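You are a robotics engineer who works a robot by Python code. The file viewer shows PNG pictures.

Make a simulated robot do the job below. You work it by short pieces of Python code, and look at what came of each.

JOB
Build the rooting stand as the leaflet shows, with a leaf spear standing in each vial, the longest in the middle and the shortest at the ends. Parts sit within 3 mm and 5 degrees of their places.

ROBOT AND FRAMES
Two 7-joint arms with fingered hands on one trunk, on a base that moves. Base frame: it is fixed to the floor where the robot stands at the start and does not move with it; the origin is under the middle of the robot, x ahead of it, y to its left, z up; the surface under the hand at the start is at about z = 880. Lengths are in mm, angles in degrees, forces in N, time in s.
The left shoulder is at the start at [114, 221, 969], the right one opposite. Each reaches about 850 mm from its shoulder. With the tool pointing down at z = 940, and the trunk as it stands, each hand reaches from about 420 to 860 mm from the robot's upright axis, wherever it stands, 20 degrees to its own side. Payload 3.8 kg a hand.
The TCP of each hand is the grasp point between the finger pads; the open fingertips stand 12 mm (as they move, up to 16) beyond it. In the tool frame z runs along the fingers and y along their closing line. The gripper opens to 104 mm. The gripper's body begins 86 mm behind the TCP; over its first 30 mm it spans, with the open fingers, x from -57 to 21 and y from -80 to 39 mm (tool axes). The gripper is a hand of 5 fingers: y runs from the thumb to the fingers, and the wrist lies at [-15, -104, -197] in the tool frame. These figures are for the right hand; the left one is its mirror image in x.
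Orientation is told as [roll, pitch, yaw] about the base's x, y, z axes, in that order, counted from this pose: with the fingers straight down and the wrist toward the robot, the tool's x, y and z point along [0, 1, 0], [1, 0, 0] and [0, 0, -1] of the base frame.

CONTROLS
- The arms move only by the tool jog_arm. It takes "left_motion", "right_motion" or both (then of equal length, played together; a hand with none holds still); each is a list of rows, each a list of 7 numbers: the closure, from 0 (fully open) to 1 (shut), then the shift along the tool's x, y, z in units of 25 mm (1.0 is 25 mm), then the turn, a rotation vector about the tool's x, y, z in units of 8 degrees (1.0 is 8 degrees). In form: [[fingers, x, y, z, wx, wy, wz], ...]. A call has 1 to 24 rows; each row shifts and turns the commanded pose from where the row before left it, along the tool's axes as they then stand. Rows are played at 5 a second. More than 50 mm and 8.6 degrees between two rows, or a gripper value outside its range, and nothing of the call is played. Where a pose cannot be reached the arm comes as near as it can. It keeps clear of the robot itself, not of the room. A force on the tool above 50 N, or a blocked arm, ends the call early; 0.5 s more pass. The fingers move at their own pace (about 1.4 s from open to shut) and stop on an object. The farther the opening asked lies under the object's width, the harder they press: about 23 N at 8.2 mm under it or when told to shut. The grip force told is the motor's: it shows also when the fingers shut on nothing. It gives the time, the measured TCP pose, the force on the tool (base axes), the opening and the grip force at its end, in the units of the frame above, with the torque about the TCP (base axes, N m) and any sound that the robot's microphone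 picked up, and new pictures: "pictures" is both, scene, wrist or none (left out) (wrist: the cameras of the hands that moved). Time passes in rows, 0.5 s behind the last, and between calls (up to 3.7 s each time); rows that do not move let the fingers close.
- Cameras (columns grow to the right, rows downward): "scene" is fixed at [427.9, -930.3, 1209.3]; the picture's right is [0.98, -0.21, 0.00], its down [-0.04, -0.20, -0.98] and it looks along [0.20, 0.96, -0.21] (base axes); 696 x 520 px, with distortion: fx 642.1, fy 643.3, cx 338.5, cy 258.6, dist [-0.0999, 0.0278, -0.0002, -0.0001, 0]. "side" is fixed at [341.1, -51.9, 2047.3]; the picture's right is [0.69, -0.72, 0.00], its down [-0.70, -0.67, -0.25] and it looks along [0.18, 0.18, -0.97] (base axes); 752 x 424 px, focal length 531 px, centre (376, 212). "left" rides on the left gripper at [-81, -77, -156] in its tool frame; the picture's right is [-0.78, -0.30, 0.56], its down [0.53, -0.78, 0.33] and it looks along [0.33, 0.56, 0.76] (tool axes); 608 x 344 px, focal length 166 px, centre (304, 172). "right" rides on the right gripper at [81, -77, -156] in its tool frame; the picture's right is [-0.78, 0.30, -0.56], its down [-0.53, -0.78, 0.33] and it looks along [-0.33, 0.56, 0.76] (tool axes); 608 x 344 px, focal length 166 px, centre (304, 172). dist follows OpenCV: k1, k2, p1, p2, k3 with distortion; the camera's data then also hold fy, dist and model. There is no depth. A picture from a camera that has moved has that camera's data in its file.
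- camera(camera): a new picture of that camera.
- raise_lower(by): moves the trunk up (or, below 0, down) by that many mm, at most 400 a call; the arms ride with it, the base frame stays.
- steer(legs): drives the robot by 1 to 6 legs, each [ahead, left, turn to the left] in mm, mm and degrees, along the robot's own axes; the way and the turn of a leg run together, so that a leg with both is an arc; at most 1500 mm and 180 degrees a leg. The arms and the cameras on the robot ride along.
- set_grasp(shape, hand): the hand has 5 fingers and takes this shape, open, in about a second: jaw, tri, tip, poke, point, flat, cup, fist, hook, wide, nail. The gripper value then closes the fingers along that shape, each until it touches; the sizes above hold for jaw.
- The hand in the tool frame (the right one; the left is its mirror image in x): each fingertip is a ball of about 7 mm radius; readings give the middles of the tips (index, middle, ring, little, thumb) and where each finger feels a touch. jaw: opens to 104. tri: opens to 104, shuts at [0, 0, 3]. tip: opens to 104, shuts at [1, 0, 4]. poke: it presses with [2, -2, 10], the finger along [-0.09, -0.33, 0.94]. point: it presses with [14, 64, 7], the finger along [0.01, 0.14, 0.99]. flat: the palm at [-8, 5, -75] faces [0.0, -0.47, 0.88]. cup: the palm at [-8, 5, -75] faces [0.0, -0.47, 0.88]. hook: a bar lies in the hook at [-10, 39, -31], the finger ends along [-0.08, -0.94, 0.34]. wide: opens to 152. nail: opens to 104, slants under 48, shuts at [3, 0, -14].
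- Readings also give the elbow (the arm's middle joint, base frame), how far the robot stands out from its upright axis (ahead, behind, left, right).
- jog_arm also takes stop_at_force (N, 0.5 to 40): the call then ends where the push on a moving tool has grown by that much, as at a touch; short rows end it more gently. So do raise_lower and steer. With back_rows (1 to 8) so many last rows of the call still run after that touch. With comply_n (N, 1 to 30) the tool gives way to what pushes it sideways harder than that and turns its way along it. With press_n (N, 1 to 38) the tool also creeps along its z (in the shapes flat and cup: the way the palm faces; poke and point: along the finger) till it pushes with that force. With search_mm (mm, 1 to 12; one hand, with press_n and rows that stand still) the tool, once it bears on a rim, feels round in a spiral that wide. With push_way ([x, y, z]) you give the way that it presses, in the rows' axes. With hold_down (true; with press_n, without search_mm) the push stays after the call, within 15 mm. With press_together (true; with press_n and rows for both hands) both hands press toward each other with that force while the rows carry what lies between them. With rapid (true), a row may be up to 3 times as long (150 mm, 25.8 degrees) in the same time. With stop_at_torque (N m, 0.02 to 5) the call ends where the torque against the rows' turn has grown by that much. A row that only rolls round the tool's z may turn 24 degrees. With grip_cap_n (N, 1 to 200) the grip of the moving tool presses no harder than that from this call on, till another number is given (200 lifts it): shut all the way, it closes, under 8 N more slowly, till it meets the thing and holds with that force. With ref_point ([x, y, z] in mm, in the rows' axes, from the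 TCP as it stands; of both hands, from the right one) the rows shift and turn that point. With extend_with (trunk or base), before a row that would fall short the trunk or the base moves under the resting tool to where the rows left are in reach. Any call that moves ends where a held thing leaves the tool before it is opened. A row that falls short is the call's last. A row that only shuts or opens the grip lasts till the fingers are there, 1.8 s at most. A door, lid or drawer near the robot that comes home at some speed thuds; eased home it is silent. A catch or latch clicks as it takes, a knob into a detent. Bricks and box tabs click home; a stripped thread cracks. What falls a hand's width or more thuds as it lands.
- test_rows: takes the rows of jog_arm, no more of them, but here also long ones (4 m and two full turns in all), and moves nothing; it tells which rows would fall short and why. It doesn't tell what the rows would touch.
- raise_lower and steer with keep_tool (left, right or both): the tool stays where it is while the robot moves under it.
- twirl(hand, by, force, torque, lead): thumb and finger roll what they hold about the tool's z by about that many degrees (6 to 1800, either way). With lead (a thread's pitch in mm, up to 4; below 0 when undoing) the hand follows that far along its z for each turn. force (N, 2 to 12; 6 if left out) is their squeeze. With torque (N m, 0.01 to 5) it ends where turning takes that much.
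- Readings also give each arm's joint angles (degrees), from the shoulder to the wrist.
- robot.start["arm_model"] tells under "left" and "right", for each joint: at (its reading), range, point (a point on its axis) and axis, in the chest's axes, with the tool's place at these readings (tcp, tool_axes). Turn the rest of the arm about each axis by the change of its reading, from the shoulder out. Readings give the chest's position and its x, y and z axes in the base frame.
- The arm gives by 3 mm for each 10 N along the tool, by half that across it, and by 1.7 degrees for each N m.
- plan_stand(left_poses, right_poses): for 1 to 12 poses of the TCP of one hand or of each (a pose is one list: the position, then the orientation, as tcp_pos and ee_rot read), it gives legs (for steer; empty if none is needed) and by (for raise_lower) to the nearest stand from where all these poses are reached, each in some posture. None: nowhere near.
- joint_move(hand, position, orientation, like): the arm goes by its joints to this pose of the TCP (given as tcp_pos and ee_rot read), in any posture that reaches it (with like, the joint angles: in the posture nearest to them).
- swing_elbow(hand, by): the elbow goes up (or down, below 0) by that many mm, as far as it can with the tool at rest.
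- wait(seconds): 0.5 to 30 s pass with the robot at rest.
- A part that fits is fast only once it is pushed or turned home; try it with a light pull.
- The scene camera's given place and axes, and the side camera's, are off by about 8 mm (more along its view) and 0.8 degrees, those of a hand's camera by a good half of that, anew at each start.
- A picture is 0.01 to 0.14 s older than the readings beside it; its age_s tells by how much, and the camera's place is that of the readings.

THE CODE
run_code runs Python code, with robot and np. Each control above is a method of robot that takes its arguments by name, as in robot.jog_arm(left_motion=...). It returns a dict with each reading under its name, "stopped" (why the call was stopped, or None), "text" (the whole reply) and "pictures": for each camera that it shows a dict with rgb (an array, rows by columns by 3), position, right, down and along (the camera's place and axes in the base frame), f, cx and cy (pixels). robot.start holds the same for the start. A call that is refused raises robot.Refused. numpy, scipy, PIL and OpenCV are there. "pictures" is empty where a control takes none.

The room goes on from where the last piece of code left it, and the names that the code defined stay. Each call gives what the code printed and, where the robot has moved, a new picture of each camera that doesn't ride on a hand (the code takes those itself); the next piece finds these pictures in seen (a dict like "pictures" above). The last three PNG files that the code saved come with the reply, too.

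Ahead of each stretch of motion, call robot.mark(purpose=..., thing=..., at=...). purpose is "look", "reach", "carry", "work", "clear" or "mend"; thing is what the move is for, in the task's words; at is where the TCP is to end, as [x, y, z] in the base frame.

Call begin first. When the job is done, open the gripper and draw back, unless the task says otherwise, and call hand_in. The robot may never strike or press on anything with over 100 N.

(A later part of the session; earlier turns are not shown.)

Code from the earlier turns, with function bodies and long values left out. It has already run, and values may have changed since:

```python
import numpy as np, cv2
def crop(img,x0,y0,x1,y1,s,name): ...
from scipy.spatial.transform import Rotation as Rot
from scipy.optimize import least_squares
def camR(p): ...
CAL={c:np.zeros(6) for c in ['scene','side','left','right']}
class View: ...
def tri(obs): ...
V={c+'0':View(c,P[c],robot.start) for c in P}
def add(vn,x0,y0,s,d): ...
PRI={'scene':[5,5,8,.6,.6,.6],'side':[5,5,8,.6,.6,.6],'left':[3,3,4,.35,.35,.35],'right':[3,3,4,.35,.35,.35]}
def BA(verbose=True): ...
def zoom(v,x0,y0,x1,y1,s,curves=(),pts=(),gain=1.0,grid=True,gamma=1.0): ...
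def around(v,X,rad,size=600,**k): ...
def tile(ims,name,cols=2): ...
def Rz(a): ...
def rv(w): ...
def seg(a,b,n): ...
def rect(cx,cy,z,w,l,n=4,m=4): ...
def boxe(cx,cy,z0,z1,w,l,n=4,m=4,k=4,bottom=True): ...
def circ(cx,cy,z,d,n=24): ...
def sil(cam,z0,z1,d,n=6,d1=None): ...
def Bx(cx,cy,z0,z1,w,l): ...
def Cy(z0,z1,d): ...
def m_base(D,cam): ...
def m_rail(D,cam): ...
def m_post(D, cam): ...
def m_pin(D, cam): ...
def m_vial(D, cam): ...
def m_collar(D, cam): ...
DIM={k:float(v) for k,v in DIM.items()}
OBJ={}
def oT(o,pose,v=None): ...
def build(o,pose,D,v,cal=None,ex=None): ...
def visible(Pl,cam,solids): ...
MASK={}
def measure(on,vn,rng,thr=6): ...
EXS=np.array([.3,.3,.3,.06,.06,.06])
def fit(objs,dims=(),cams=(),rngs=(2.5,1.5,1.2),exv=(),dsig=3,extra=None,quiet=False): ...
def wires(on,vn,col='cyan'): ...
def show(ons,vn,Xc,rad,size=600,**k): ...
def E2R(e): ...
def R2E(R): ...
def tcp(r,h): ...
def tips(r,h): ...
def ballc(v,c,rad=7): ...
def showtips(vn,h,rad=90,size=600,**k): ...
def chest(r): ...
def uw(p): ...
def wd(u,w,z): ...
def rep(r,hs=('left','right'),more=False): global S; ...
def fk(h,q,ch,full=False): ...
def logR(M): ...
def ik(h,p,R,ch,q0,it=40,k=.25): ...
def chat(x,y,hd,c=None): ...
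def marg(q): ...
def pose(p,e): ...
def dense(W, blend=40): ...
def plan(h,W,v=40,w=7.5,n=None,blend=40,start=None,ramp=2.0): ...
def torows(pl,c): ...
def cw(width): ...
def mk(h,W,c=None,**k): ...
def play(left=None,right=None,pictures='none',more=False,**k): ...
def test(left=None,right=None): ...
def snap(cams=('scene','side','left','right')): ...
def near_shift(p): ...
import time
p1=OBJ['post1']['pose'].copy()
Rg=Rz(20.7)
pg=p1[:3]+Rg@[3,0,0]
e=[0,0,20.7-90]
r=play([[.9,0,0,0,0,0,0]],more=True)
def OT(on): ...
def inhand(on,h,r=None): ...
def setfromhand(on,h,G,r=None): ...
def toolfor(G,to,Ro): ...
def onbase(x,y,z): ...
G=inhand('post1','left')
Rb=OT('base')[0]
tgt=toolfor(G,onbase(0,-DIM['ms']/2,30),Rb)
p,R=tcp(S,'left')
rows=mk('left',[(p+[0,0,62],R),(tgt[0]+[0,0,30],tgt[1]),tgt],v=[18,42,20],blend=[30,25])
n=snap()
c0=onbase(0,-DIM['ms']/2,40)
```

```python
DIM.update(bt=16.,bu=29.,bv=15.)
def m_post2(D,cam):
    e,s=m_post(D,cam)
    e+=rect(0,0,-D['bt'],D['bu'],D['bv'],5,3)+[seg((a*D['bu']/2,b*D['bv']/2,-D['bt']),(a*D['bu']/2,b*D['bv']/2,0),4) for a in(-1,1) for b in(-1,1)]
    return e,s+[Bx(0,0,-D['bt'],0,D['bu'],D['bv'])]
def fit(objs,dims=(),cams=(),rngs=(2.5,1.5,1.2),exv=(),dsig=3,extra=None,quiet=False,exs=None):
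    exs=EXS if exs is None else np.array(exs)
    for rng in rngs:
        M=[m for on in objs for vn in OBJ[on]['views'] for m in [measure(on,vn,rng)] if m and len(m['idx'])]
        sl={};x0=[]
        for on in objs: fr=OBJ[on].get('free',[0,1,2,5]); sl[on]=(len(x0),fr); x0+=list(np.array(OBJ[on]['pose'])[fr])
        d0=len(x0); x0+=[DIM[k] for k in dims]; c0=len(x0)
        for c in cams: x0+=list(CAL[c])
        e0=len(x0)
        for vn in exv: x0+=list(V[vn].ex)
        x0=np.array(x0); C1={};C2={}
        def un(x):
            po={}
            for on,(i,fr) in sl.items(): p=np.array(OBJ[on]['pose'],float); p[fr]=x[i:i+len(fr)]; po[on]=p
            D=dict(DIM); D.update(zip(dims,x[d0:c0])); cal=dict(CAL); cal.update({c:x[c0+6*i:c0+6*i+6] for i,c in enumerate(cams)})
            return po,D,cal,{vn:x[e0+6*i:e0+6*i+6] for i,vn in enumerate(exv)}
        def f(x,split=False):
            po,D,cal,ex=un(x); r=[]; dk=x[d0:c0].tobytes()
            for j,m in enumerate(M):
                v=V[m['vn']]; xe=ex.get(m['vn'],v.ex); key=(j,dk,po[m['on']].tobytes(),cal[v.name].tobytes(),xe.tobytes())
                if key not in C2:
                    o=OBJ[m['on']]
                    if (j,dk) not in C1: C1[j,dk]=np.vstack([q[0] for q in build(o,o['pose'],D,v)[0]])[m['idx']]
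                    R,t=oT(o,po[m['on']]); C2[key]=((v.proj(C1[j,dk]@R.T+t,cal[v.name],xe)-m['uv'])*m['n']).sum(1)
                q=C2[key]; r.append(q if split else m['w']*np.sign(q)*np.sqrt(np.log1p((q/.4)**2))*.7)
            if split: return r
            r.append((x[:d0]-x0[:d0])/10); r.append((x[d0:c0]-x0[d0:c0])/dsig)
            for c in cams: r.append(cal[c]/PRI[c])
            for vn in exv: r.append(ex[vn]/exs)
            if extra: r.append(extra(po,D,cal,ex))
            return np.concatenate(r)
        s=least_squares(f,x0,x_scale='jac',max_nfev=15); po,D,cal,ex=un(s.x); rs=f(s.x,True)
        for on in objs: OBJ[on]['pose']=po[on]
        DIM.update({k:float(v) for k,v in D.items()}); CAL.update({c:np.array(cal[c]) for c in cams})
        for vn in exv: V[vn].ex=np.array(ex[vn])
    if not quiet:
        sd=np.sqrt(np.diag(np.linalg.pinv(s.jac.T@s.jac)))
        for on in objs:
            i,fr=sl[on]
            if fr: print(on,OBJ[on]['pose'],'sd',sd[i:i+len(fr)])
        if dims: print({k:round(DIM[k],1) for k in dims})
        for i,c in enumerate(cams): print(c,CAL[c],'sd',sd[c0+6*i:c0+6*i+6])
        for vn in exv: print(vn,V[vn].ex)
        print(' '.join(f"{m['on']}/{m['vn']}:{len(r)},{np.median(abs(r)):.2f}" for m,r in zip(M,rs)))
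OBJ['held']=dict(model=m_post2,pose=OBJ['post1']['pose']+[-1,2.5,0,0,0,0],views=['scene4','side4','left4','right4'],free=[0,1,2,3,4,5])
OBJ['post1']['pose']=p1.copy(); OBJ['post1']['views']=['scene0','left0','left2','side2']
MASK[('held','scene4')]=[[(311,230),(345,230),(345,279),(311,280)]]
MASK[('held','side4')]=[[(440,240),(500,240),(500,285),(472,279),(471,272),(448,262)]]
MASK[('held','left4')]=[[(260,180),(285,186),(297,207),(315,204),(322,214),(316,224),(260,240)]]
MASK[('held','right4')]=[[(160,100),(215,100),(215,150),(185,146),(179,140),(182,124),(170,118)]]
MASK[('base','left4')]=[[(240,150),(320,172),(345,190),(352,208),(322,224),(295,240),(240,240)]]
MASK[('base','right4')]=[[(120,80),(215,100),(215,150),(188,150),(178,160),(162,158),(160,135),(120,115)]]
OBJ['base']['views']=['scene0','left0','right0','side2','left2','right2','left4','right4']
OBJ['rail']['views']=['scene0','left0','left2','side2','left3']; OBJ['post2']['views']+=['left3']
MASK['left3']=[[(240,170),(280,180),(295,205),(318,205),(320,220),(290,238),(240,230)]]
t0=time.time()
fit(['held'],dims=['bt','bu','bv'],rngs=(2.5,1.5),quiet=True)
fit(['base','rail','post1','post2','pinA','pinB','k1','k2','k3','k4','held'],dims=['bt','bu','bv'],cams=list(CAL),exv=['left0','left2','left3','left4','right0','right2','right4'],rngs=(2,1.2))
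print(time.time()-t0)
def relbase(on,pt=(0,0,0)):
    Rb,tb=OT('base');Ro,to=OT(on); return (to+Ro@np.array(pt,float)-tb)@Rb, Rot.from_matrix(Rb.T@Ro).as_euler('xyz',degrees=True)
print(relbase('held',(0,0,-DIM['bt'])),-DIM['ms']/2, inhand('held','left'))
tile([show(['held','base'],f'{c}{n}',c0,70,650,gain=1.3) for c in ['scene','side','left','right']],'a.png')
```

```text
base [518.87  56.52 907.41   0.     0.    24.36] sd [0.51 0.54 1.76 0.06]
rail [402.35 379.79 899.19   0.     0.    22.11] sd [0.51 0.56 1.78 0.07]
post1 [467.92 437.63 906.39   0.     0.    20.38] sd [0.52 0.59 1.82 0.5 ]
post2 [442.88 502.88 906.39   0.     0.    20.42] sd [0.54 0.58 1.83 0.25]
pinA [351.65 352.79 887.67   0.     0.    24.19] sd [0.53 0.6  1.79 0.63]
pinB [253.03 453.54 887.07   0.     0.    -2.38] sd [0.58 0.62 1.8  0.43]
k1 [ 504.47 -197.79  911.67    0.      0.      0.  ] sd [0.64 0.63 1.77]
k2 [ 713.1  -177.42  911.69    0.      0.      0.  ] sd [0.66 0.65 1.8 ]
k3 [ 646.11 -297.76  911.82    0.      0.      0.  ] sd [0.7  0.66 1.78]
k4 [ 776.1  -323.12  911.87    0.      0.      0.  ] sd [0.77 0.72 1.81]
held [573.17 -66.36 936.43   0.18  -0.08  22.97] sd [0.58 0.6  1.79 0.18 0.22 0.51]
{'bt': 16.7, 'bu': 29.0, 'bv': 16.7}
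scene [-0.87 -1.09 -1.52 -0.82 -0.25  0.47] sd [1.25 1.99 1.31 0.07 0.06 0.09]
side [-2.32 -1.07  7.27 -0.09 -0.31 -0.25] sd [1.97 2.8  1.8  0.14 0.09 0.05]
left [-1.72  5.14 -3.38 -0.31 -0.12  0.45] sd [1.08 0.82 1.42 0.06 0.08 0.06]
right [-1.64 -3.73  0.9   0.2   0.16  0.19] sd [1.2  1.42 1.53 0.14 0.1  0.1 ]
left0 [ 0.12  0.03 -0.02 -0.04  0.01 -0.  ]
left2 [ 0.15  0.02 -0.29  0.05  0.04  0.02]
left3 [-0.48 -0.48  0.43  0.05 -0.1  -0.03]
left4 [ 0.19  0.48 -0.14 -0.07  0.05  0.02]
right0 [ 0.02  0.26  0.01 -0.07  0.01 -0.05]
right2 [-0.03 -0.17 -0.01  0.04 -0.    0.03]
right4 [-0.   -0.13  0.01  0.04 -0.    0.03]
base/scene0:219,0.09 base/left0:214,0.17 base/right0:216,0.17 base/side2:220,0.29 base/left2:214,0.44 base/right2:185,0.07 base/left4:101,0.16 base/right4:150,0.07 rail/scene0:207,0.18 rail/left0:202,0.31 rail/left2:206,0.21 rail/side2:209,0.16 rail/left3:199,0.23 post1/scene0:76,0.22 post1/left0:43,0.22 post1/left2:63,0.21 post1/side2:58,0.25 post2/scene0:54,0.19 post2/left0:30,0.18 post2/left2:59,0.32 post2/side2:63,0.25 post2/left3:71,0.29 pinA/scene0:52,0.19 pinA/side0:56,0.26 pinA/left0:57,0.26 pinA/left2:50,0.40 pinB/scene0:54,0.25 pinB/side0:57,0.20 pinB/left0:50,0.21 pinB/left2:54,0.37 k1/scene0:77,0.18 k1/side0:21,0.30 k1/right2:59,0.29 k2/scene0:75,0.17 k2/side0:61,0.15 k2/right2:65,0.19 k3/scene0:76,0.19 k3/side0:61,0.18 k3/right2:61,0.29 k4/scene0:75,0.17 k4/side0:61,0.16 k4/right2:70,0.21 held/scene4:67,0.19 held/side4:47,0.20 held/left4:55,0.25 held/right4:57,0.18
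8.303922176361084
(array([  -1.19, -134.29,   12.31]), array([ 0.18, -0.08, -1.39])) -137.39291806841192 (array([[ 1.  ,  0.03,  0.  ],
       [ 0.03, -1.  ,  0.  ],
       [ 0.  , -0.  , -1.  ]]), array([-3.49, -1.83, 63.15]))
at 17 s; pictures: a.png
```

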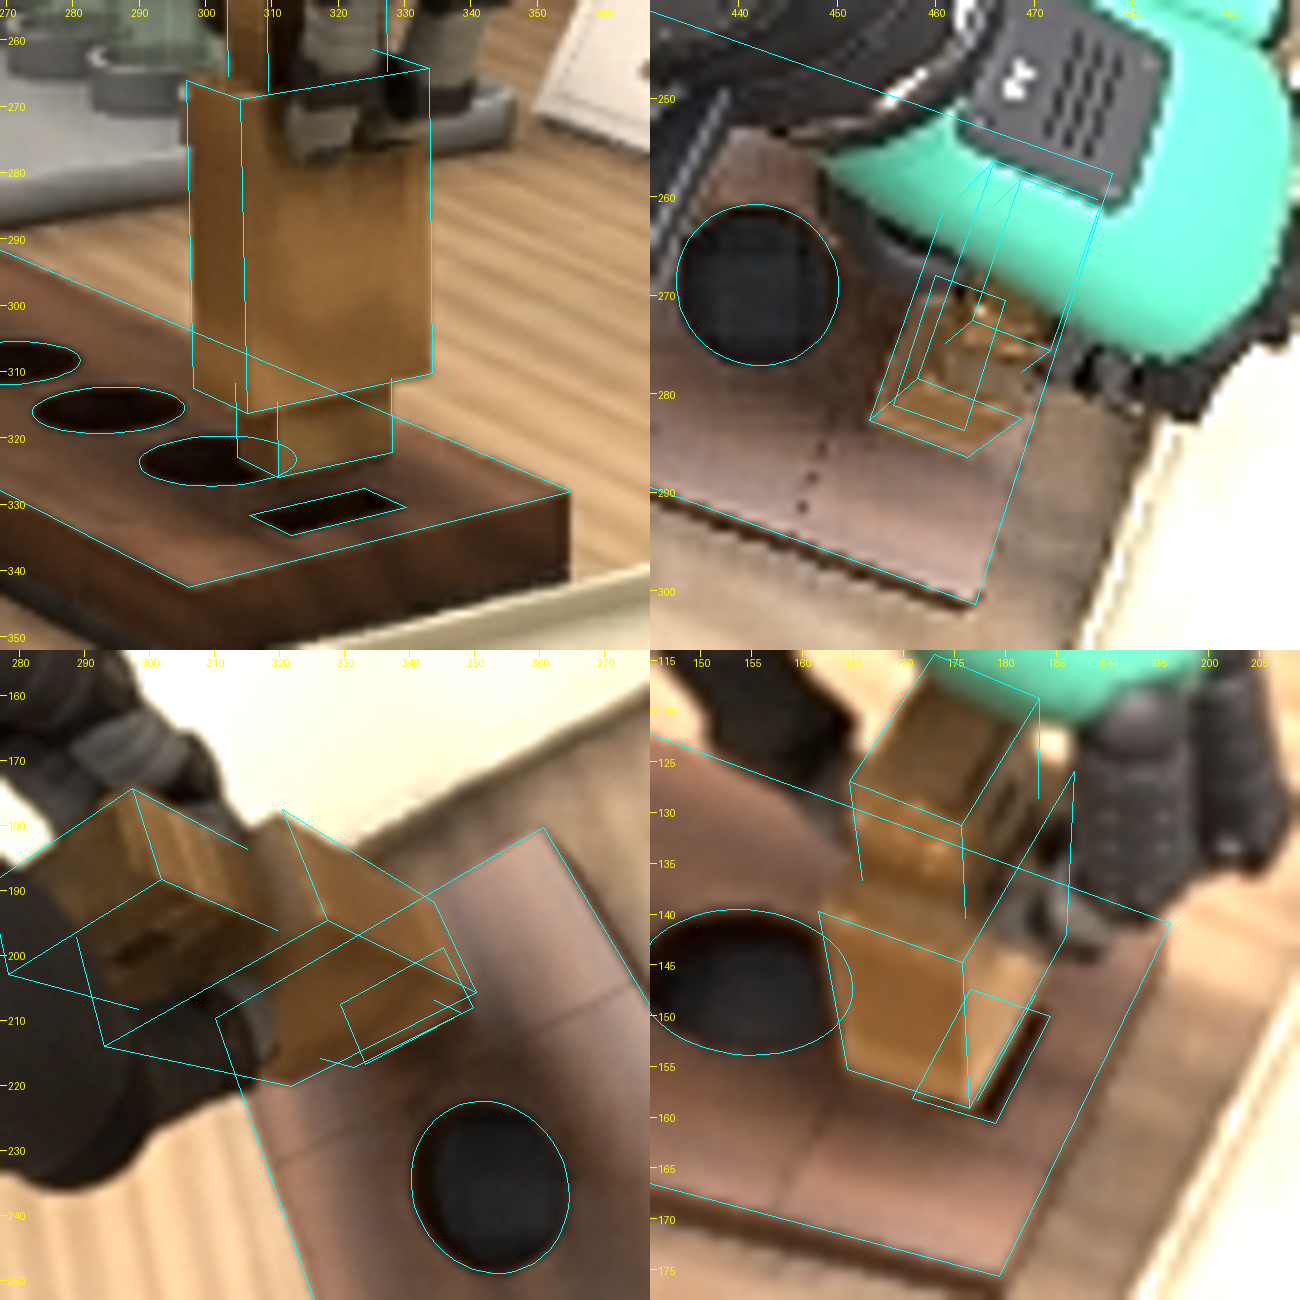

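```python
r3=V['left3'].r; r4=V['left4'].r
def ytool(pz,r,h,zl):
    R,t=oT(None,pz); p,Rt=tcp(r,h); return ((t+R@np.array([0,0,zl])-p)@Rt)[1]
def ex1(po,D,cal,ex): return np.array([(ytool(po['post1'],r3,'left',59)-.45)/.35,(ytool(po['held'],r4,'left',59)-.1)/.35])
fit(['base','rail','post1','post2','pinA','pinB','k1','k2','k3','k4','held'],cams=list(CAL),exv=['left0','left2','left3','left4','right0','right2','right4'],rngs=(1.2,),extra=ex1,quiet=True)
print(CAL,OBJ['base']['pose'],relbase('held',(0,0,-DIM['bt'])),inhand('held','left')[1])
G=inhand('held','left'); Rb=OT('base')[0]; ym=-DIM['ms']/2
a=toolfor(G,onbase(0,ym,DIM['bt']+4),Rb@Rz(-.3)); print(a[0],R2E(a[1]))
play(mk('left',[a],v=6))
n=snap(('scene','side','right'))
setfromhand('held','left',G); OBJ['held']['views']=[f'scene{n}',f'side{n}',f'right{n}']; OBJ['held']['free']=[0,1,2]
MASK[('held',f'scene{n}')]=[[(311,230),(347,230),(347,285),(311,286)]]; MASK[('held',f'side{n}')]=MASK[('held','side4')]; MASK[('held',f'right{n}')]=[[(160,100),(215,100),(215,152),(187,148),(181,142),(184,126),(170,120)]]
fit(['held'],rngs=(1.5,1.2)); print(relbase('held',(0,0,-DIM['bt'])),ym)
tile([show(['held','base'],f'{c}{n}',onbase(0,ym,15),45,650,gain=1.5) for c in ['scene','right']],'a.png')
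```

```text
{'scene': array([ 0.11, -0.53, -2.29, -0.8 , -0.27,  0.48]), 'side': array([-0.68, -0.55,  7.11, -0.08, -0.34, -0.26]), 'left': array([-2.02,  4.45, -2.78, -0.32, -0.07,  0.44]), 'right': array([-0.7 , -3.51,  1.71,  0.2 ,  0.12,  0.18])} [519.29  55.66 907.21   0.     0.    24.36] (array([  -1.2 , -134.46,   12.28]), array([ 0.26, -0.05, -1.76])) [-3.46 -0.67 63.37]
[579.01 -68.43 991.31] [  0.24  -0.26 -63.74]
t 17.9 stopped: None
  left [578.8, -69.9, 991.6] [-0.1, -0.3, -63.7] F [-0.6, -0.5, -0.4] T [-0.04, -0.05, -0.01] w 16.8 g 18.3 q [89, 6, -117, 53, 127, -34, -33]
  > left_touch: [[-9.7, 11.0, 4.1], [7.1, 11.2, 2.9], -, -, [0.1, -11.1, 1.6]]
  > left joints allow a turn about the tool's z of: [20.0, -20.0]
snap 5
held [575.18 -69.52 928.09  -0.05   0.33  24.11] sd [0.18 0.21 0.25]
held/scene5:59,0.20 held/side5:43,0.31 held/right5:53,0.19
(array([  -0.83, -137.1 ,    4.16]), array([-0.05,  0.33, -0.26])) -137.39291806841192
at 18 s; pictures: scene, side, a.png
```

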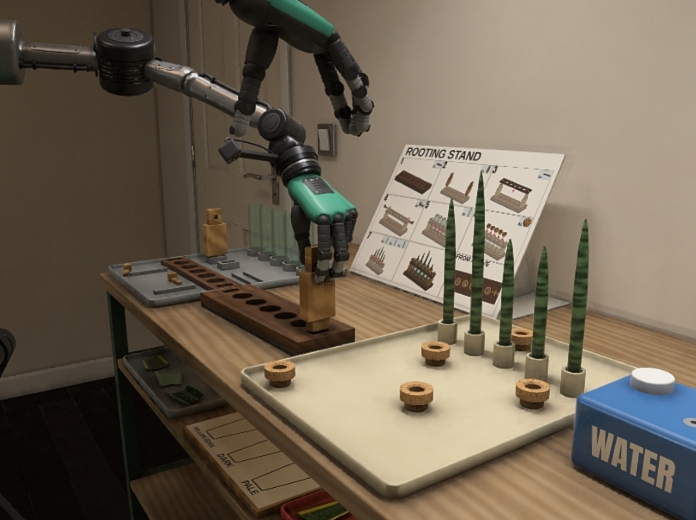

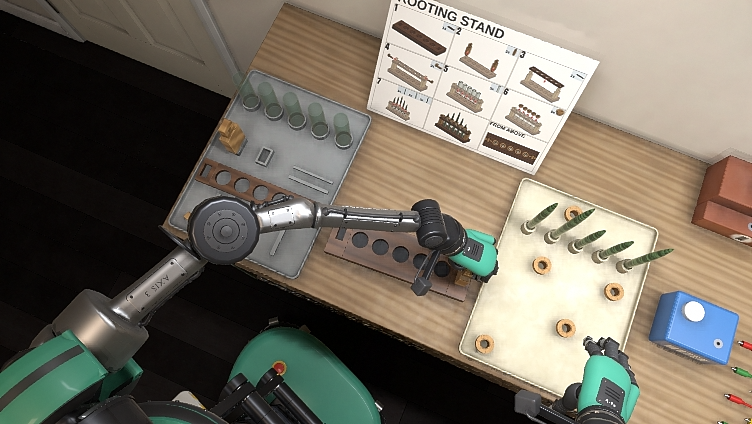

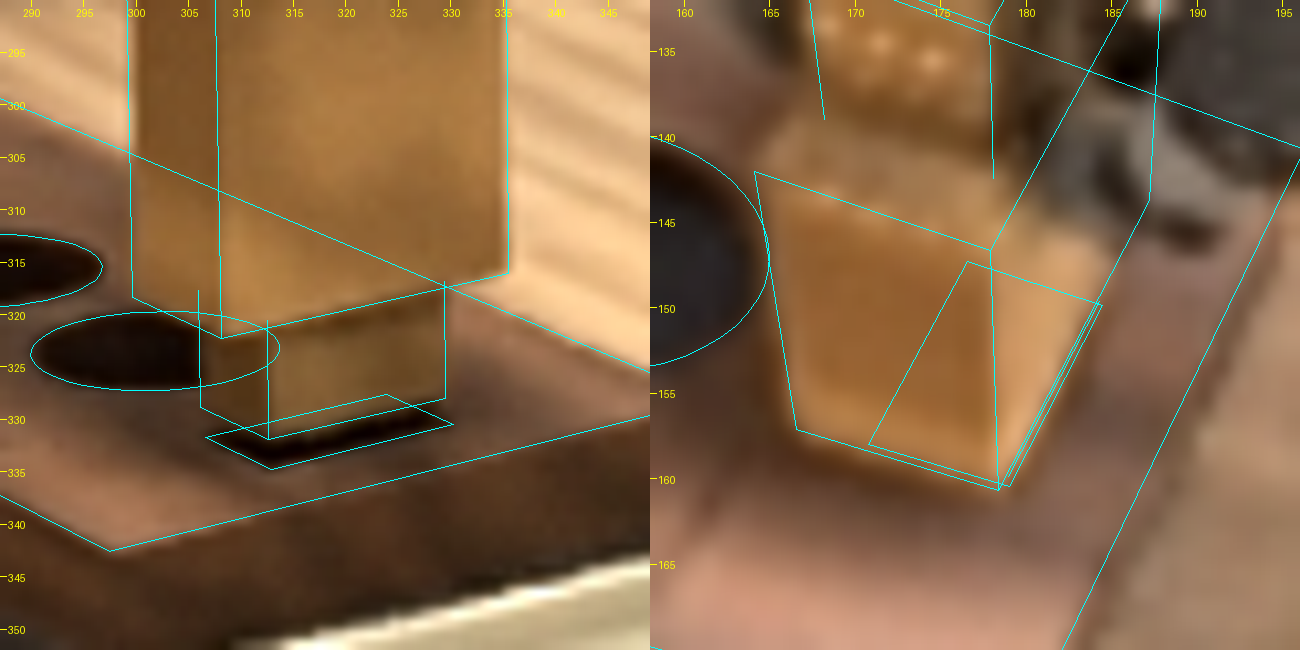

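```python
p,R=tcp(S,'left')
rows=mk('left',[(p+Rb@[.7,-.2,-2],R),(p+Rb@[.7,-.2,-24],R)],v=[3,5],blend=1,ramp=1)
z0=p[2]; r=play(rows,stop_at_force=6)
print('sank',z0-S['left_tcp_pos'][2],'of',4.16+DIM['bt'])
n=snap(('scene',)); setfromhand('held','left',G)
show(['held','base'],f'scene{n}',onbase(0,ym,30),65,700,gain=1.5).save('a.png')
```

```text
t 19.6 stopped: None
  left [580.0, -70.7, 970.9] [-0.1, -0.5, -63.5] F [0.7, 0.2, 3.2] T [0.01, 0.04, -0.01] w 16.8 g 18.7 q [86, 5, -115, 50, 126, -34, -35]
  > left_touch: [[-9.2, 10.7, 4.2], [8.1, 11.1, 2.8], -, -, [-0.7, -10.3, 2.2]]
  > left joints allow a turn about the tool's z of: [20.0, -20.0]
sank 20.700000000000045 of 20.879246558364226
snap 6
at 20 s; pictures: scene, side, a.png
```

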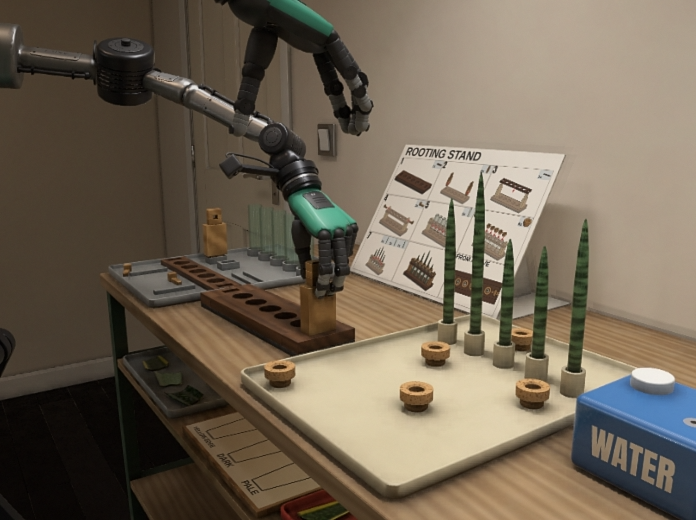

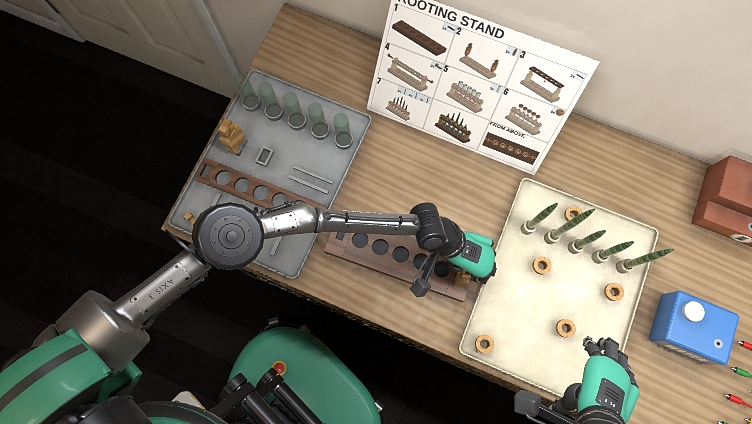

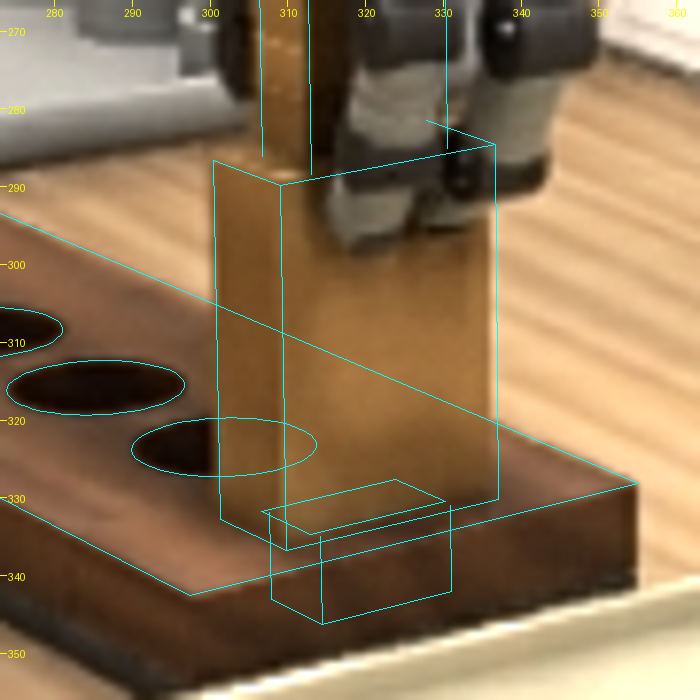

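```python
robot.mark(purpose='work',thing='first post',at=[580,-70.7,970])
r=play([[.9,0,0,2/25,0,0,0]]*3,stop_at_force=10)
n=snap(('scene','side','right'))
OBJ['held']['pose']=np.r_[onbase(0,ym,0),0,0,OBJ['base']['pose'][5]]; OBJ['held']['model']=m_post; OBJ['held']['views']=[f'scene{n}',f'side{n}',f'right{n}']
MASK[('held',f'scene{n}')]=[[(312,230),(347,230),(347,299),(312,300)]]; MASK[('held',f'side{n}')]=MASK[('held','side4')]; MASK[('held',f'right{n}')]=[[(160,100),(215,100),(215,156),(189,152),(183,146),(186,131),(172,125)]]
fit(['held'],rngs=(1.5,1.2)); print(relbase('held'))
```

```text
t 21.0 stopped: stopped in row 3 (left hand): the force on the tool changed by as much as was asked; the commanded pose now lies on the row's line, as far along as the tool got
  left [580.4, -71.1, 970.4] [-0.1, -0.7, -63.5] F [-0.9, -0.2, 1.3] T [-0.02, -0.01, -0.05] w 17.6 g 20.1 q [85, 5, -115, 50, 126, -34, -35]
  > left_touch: [[-9.1, 11.0, 3.0], [7.7, 10.5, 2.8], -, -, [-0.7, -10.9, 3.1]]
  > left joints allow a turn about the tool's z of: [20.0, -10.0]
  > stopped in row 3 (left hand): the force on the tool changed by as much as was asked; the commanded pose now lies on the row's line, as far along as the tool got
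snap 7
held [576.45 -70.29 906.22   0.     0.    24.36] sd [0.22 0.22 0.72]
held/scene7:37,0.33 held/side7:47,0.21 held/right7:54,0.21
(array([   0.11, -138.31,   -0.99]), array([0., 0., 0.]))
at 21 s; pictures: scene, side
```

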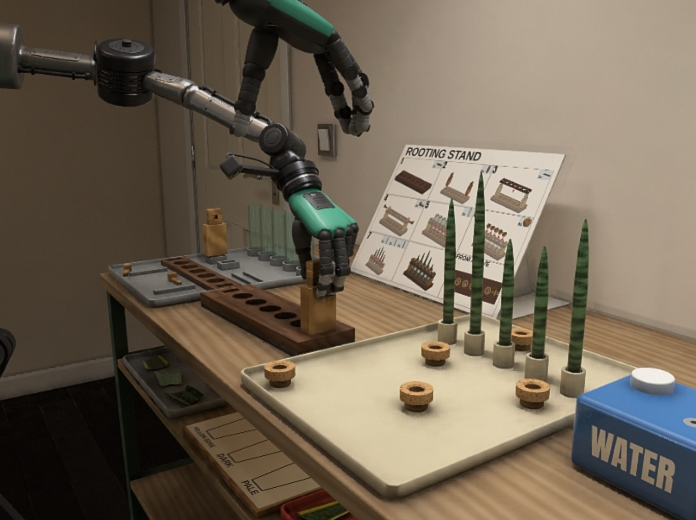

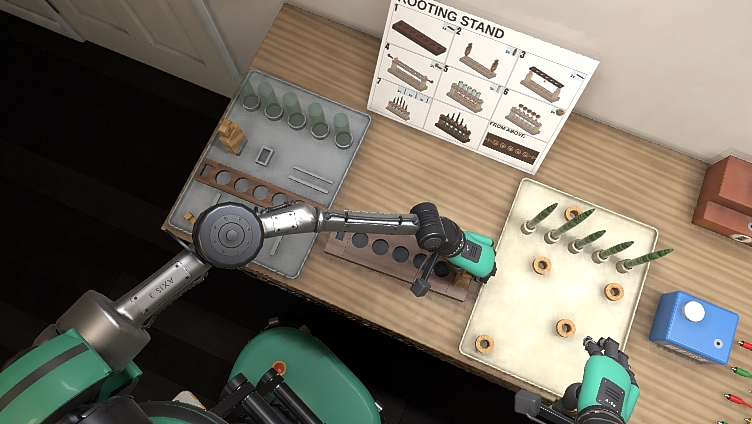

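```python
def ok(left=None,right=None):
    a={h+'_motion':rw[:24] for h,rw in(('left',left),('right',right)) if rw}
    t=robot.test_rows(**a)['text']
    if not t.startswith('every row is in reach'): print(t); raise RuntimeError('not in reach')
def go(h,W,c=None,chk=True,kw={},**k):
    rows=mk(h,W,c,**k)
    if chk: ok(**{h:rows})
    return play(**{h:rows},**kw)
def grip(h,c,**k): return play(**{h:[[c,0,0,0,0,0,0]]},**k)
def release(h,width,up,thing,v=25):
    p,R=tcp(S,h); robot.mark(purpose='clear',thing=thing,at=(p+[0,0,up]).tolist())
    rows=[[cw(width),0,0,0,0,0,0]]+mk(h,[(p+[0,0,up],R)],c=cw(width),v=v,ramp=1)
    return play(**{h:rows})
release('left',42,65,'first post')
p2=OBJ['post2']['pose'].copy(); print(p2)
pg=p2[:3]+Rz(20.7)@[2.5,0,0]; e=[0,0,20.7-90]
robot.mark(purpose='reach',thing='second post',at=[pg[0],pg[1],969])
go('left',[pose([pg[0],pg[1],1050],e),pose([pg[0],pg[1],969],e)],v=[44,22],blend=22)
n=snap(('scene','left','right','side'))
OBJ['postR']=dict(model=m_post,pose=np.r_[onbase(0,ym,0),0,0,OBJ['base']['pose'][5]],views=[f'scene{n}',f'side{n}',f'right{n}'],free=[0,1,2,3,4,5])
fit(['postR'],rngs=(1.5,1.2)); print(relbase('postR'),relbase('postR',(0,0,101)))
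print(inhand('post2','left'))
tile([show(['postR','base'],f'{c}{n}',onbase(0,ym,50),70,600,gain=1.4) for c in ['scene','right']]+[show(['post2','rail'],f'left{n}',p2[:3]+[0,0,50],80,600,gain=1.4)],'a.png')
```

```text
t 23.6 stopped: None
  left [580.9, -69.9, 1033.1] [0.2, -0.4, -63.5] F [0.3, -0.2, 0.5] T [0.0, -0.02, -0.01] w 42.2 g 0.0 q [93, 8, -115, 57, 124, -36, -29]
  > left joints allow a turn about the tool's z of: [20.0, -30.0]
[443.2  502.05 906.36   0.     0.    20.35]
t 27.8 stopped: None
  left [444.5, 502.8, 972.0] [-0.2, 0.4, -69.5] F [-0.3, 0.5, 0.7] T [-0.02, 0.02, -0.01] w 42.2 g 0.0 q [82, 68, -111, 52, 146, -70, -104]
  > left joints allow a turn about the tool's z of: [30.0, -50.0]
snap 8
postR [575.87 -69.73 908.15   0.21   0.4   25.37] sd [0.27 0.32 0.25 0.23 0.27 0.45]
postR/scene8:72,0.19 postR/side8:79,0.20 postR/right8:74,0.26
(array([  -0.19, -137.57,    0.93]), array([0.21, 0.4 , 1.  ])) (array([   0.53, -137.92,  101.93]), array([0.21, 0.4 , 1.  ]))
(array([[ 1.  ,  0.  , -0.  ],
       [ 0.  , -1.  , -0.01],
       [-0.  ,  0.01, -1.  ]]), array([-1.25,  0.71, 65.64]))
at 28 s; pictures: scene, side, a.png
```

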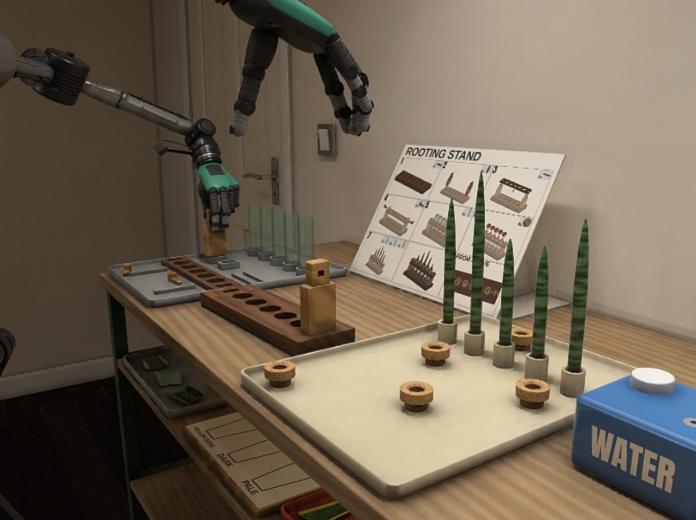

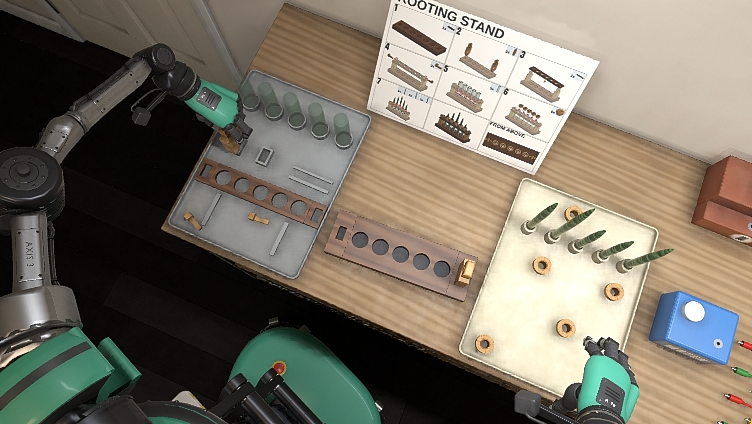

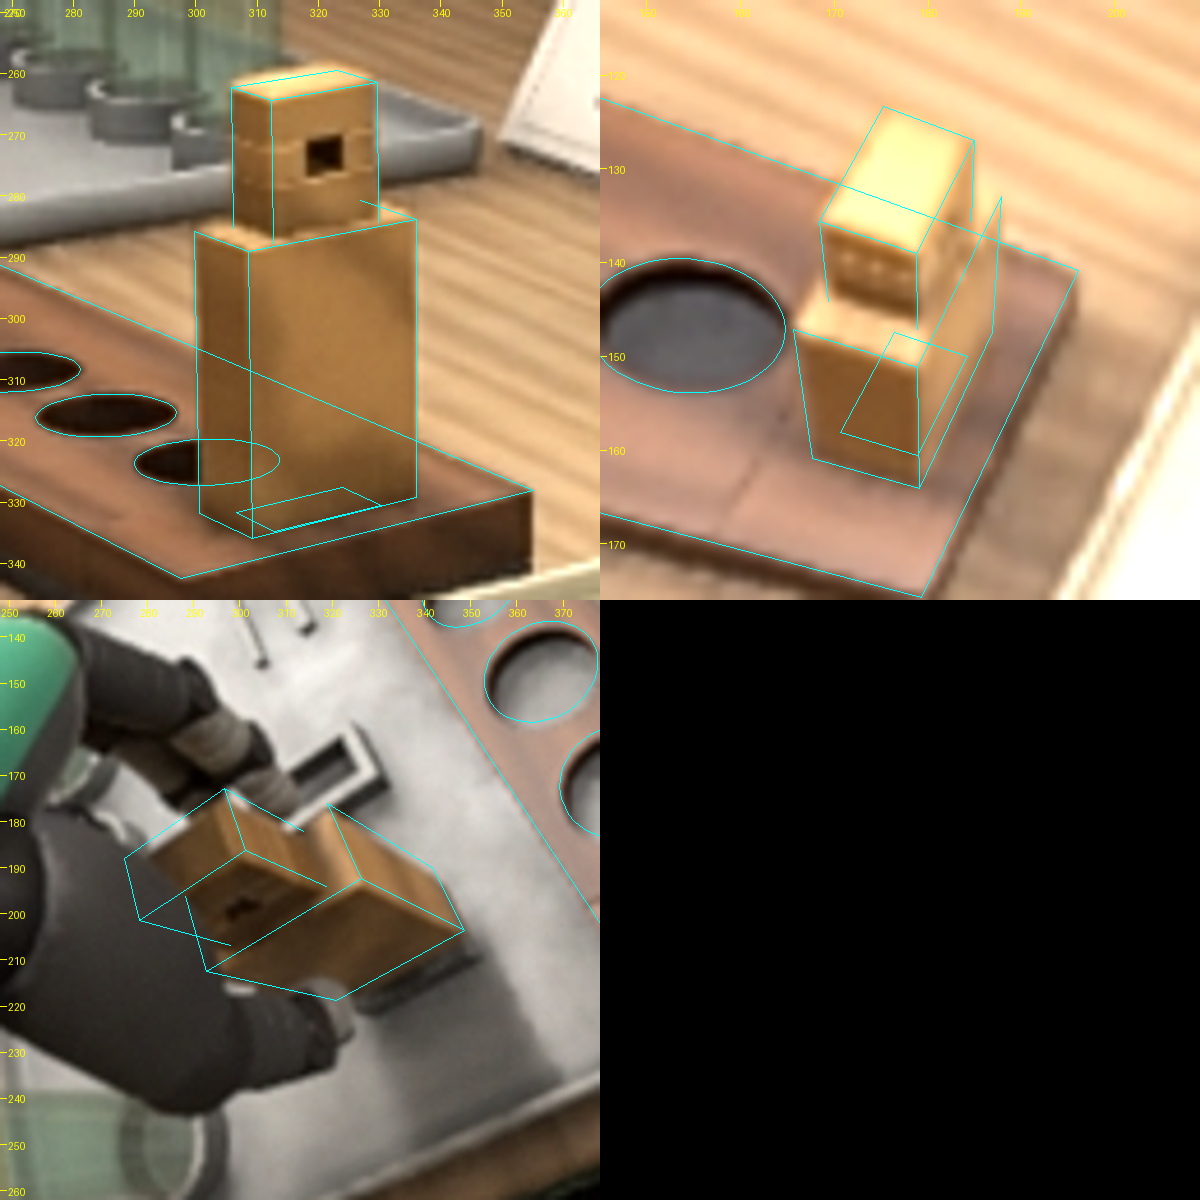

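```python
CMD={'left':None,'right':None}
_play=play
def play(left=None,right=None,**k):
    st={h:(CMD[h] or tcp(S,h)) for h in CMD}
    r=_play(left,right,**k)
    for h,rw in(('left',left),('right',right)):
        if rw:
            if r['stopped'] or any(x in k for x in('press_n','comply_n','ref_point')): CMD[h]=None
            else:
                p,R=st[h]
                for x in rw: p=p+R@np.array(x[1:4])*25; R=R@rv(np.array(x[4:])*8)
                CMD[h]=(p,R)
    return r
CMD['left']=(tcp(S,'left')[0]-[0,0,.7],tcp(S,'left')[1])
play([[cw(34),0,0,3/25,0,0,0],[.9,0,0,0,0,0,0]],more=True)
G=inhand('post2','left'); G=(G[0],G[1]+[-1,-.8,0]); print(G[1])
yl=DIM['ms']/2
tgt=toolfor(G,onbase(0,yl,DIM['bt']+7),Rb); p,R=tcp(S,'left')
robot.mark(purpose='carry',thing='second post',at=toolfor(G,onbase(0,yl,0),Rb)[0].tolist())
if S['left_finger_force']>10:
    go('left',[(p+[0,0,62],R),(tgt[0]+[0,0,34],tgt[1]),tgt],v=[18,40,18],blend=[30,25],start=CMD['left'],kw=dict(more=True))
    n=snap()
    OBJ['held']=dict(model=m_post2,pose=None,views=[f'{c}{n}' for c in CAL],free=[0,1,2,3,4,5]); setfromhand('held','left',G)
    tile([show(['held','base'],f'{c}{n}',onbase(0,yl,40),70,650,gain=1.3) for c in ['scene','side','left']],'a.png')
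```

```text
t 29.3 stopped: None
  left [445.4, 504.0, 966.8] [-0.2, 0.4, -69.5] F [0.2, 1.1, -0.2] T [0.0, 0.0, -0.01] w 18.6 g 23.3 q [82, 68, -111, 51, 146, -70, -104]
   tips [[-9.0, 15.4, 3.0], [7.5, 15.4, 3.4], [25.1, -7.2, -60.0], [36.4, -7.4, -67.3], [-1.3, -15.5, 1.6]]
  > left_touch: [[-8.9, 10.9, 3.1], [8.3, 11.0, 2.9], -, -, [-0.7, -10.5, 1.7]]
  > left joints allow a turn about the tool's z of: [30.0, -50.0]
[-3.53  0.68 60.44]
t 32.9 stopped: None
  left [466.9, 183.0, 992.4] [-0.4, 0.4, -65.6] F [-0.4, -0.4, -1.1] T [0.01, -0.01, 0.03] w 17.9 g 21.0 q [93, 59, -115, 99, 114, -36, -42]
   tips [[-8.4, 14.6, 4.4], [7.5, 15.4, 3.4], [24.9, -4.8, -66.7], [36.7, -5.0, -70.9], [-0.5, -16.8, 1.6]]
  > left_touch: [[-7.4, 10.6, 4.5], [8.2, 11.1, 2.9], -, -, [0.5, -10.3, 2.0]]
  > left joints allow a turn about the tool's z of: [150.0, -10.0]
snap 9
at 33 s; pictures: scene, side, a.png
```

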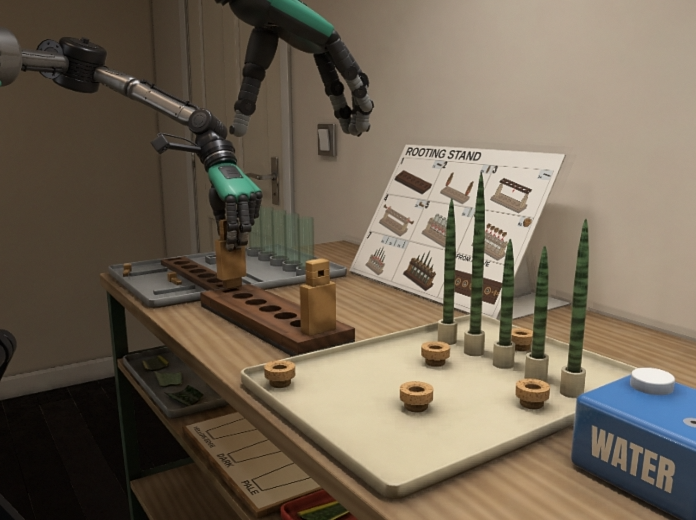

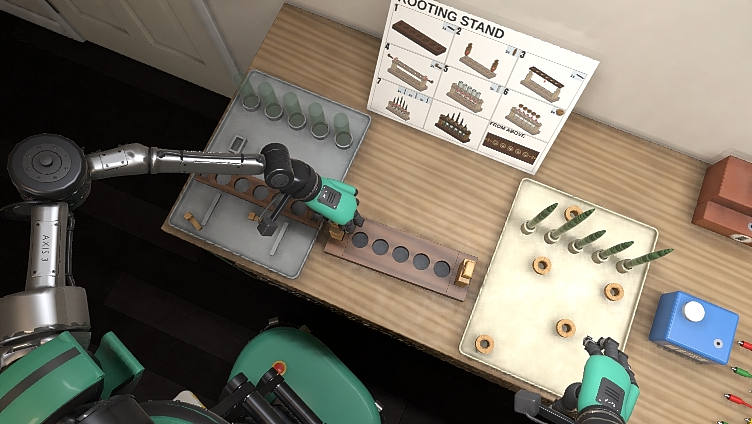

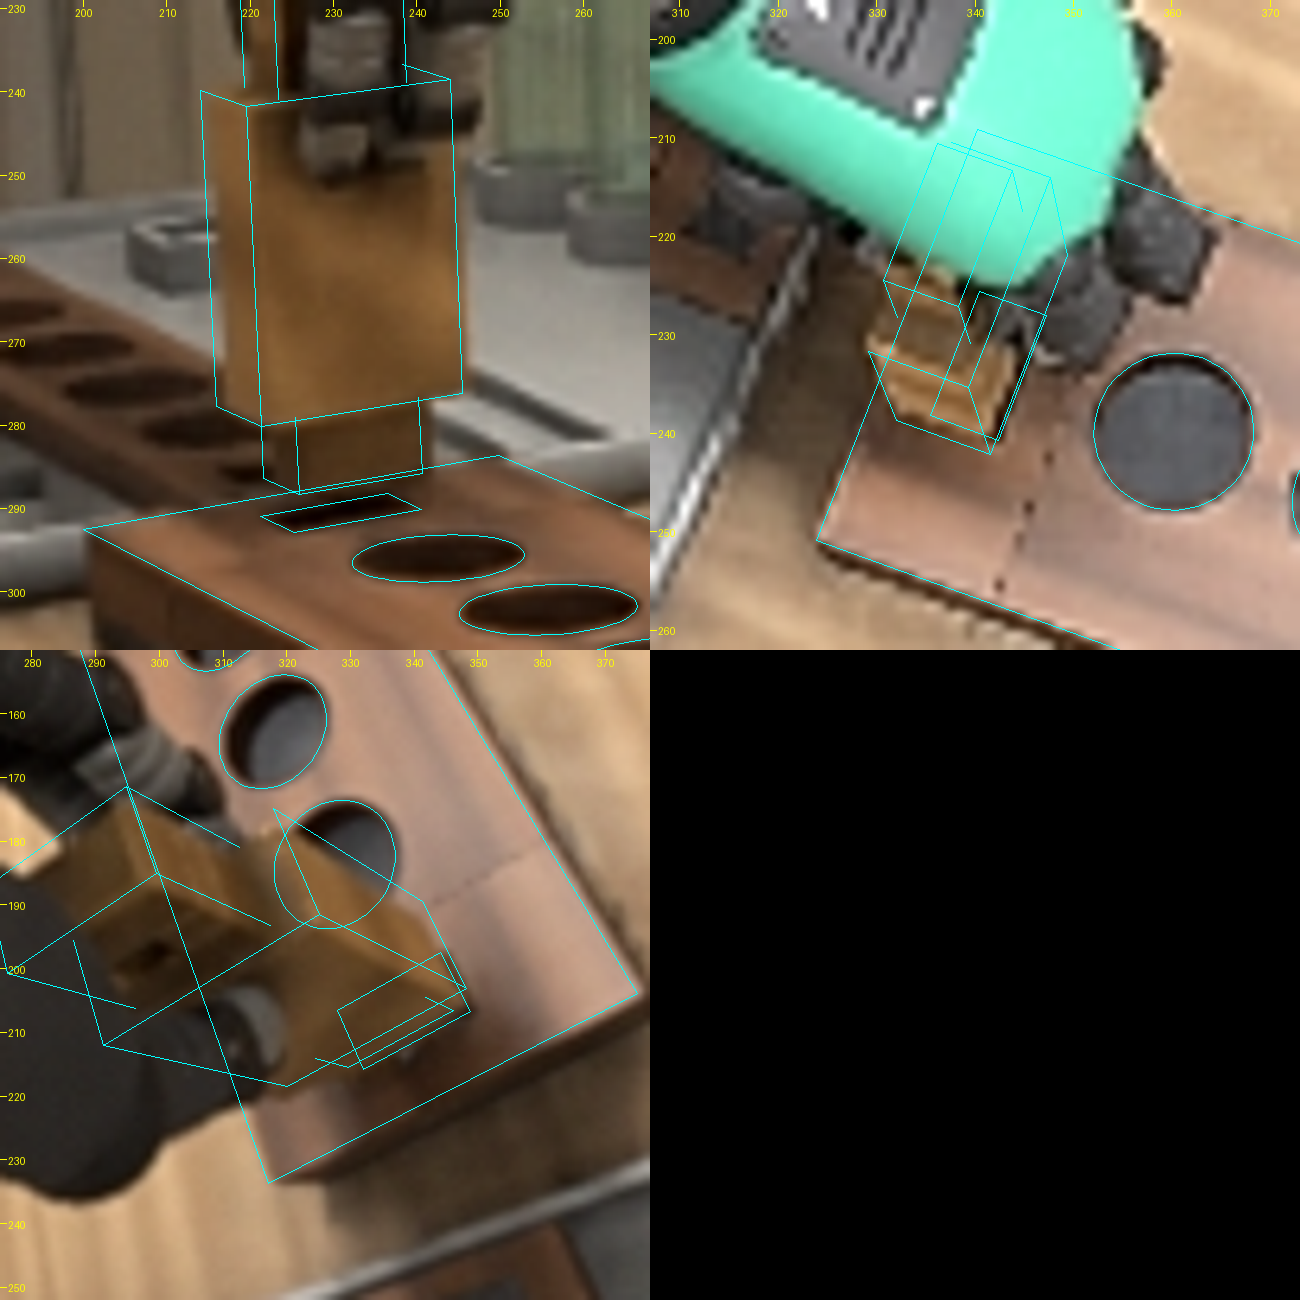

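```python
OBJ['held']['views']=['scene9','side9','left9']
MASK[('held','scene9')]=[[(225,200),(255,200),(255,250),(225,252)],[(200,200),(230,200),(230,238),(200,238)]]
MASK[('held','side9')]=[[(300,190),(370,190),(370,235),(346,234),(339,225),(328,222)]]
MASK[('held','left9')]=[[(260,178),(285,184),(295,205),(313,201),(321,210),(318,221),(260,240)]]
MASK[('base','left9')]=[[(240,130),(300,150),(320,175),(343,190),(351,206),(335,217),(315,224),(240,240)]]
OBJ['b_']=dict(OBJ['base'],views=['left9'],free=[])
fit(['b_'],exv=['left9'],rngs=(1.2,))
fit(['held'],rngs=(2.5,1.5,1.2))
print(relbase('held',(0,0,-DIM['bt'])),yl,inhand('held','left')[1])
tile([show(['held','base'],f'{c}{n}',onbase(0,yl,40),70,450,gain=1.3) for c in ['scene','side','left']],'a.png',3)
```

```text
left9 [-0.53 -0.09  0.09  0.02 -0.11  0.01]
b_/left9:171,0.23
held [465.56 184.28 930.77   0.75  -0.81  23.78] sd [0.27 0.38 0.34 0.33 0.26 0.82]
held/scene9:47,0.20 held/side9:39,0.09 held/left9:47,0.21
(array([  4.35, 139.55,   6.84]), array([ 0.75, -0.81, -0.59])) 137.39291806841192 [-0.26 -1.29 61.64]
at 33 s; pictures: a.png
```

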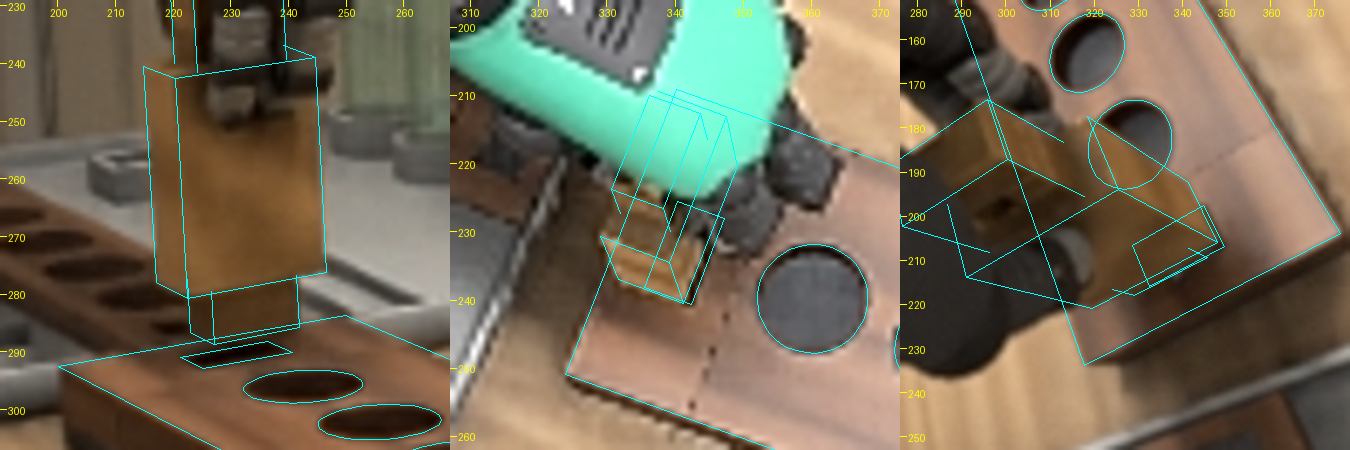

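```python
G=inhand('held','left')
a=toolfor(G,onbase(0,yl,DIM['bt']+3.5),Rb)
play(mk('left',[a],v=5))
n=snap(('scene','side','left'))
setfromhand('held','left',G); OBJ['held']['views']=[f'{c}{n}' for c in('scene','side','left')]; OBJ['held']['free']=[0,1,2]
for c in('scene','side','left'): MASK[('held',f'{c}{n}')]=MASK[('held',f'{c}9')]
MASK[('base',f'left{n}')]=MASK[('base','left9')]; MASK[('b_',f'left{n}')]=MASK[('base','left9')]
OBJ['b_']['views']=[f'left{n}']; fit(['b_'],exv=[f'left{n}'],rngs=(1.2,))
fit(['held'],rngs=(1.5,1.2)); d,ang=relbase('held',(0,0,-DIM['bt'])); print(d,ang,yl,inhand('held','left')[1])
tile([show(['held','base'],f'{c}{n}',onbase(0,yl,25),50,450,gain=1.4) for c in ['scene','side','left']],'a.png',3)
```

```text
t 33.8 stopped: None
  left [465.6, 180.2, 988.9] [-1.0, -0.7, -65.1] F [-0.4, 0.7, -0.7] T [-0.01, 0.0, 0.01] w 17.9 g 21.5 q [93, 59, -116, 99, 115, -35, -43]
  > left_touch: [[-7.9, 11.3, 4.0], [7.8, 10.1, 2.3], -, -, [0.0, -9.9, 2.1]]
  > left joints allow a turn about the tool's z of: [150.0, -10.0]
snap 10
left10 [-0.28  0.32  0.02 -0.06 -0.06  0.02]
b_/left10:147,0.18
held [463.78 179.95 927.26  -0.36  -0.23  24.29] sd [0.18 0.19 0.33]
held/scene10:54,0.21 held/side10:44,0.21 held/left10:47,0.31
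[  0.77 136.02   3.33] [-0.36 -0.23 -0.08] 137.39291806841192 [-0.68 -1.3  61.65]
at 34 s; pictures: scene, side, a.png
```

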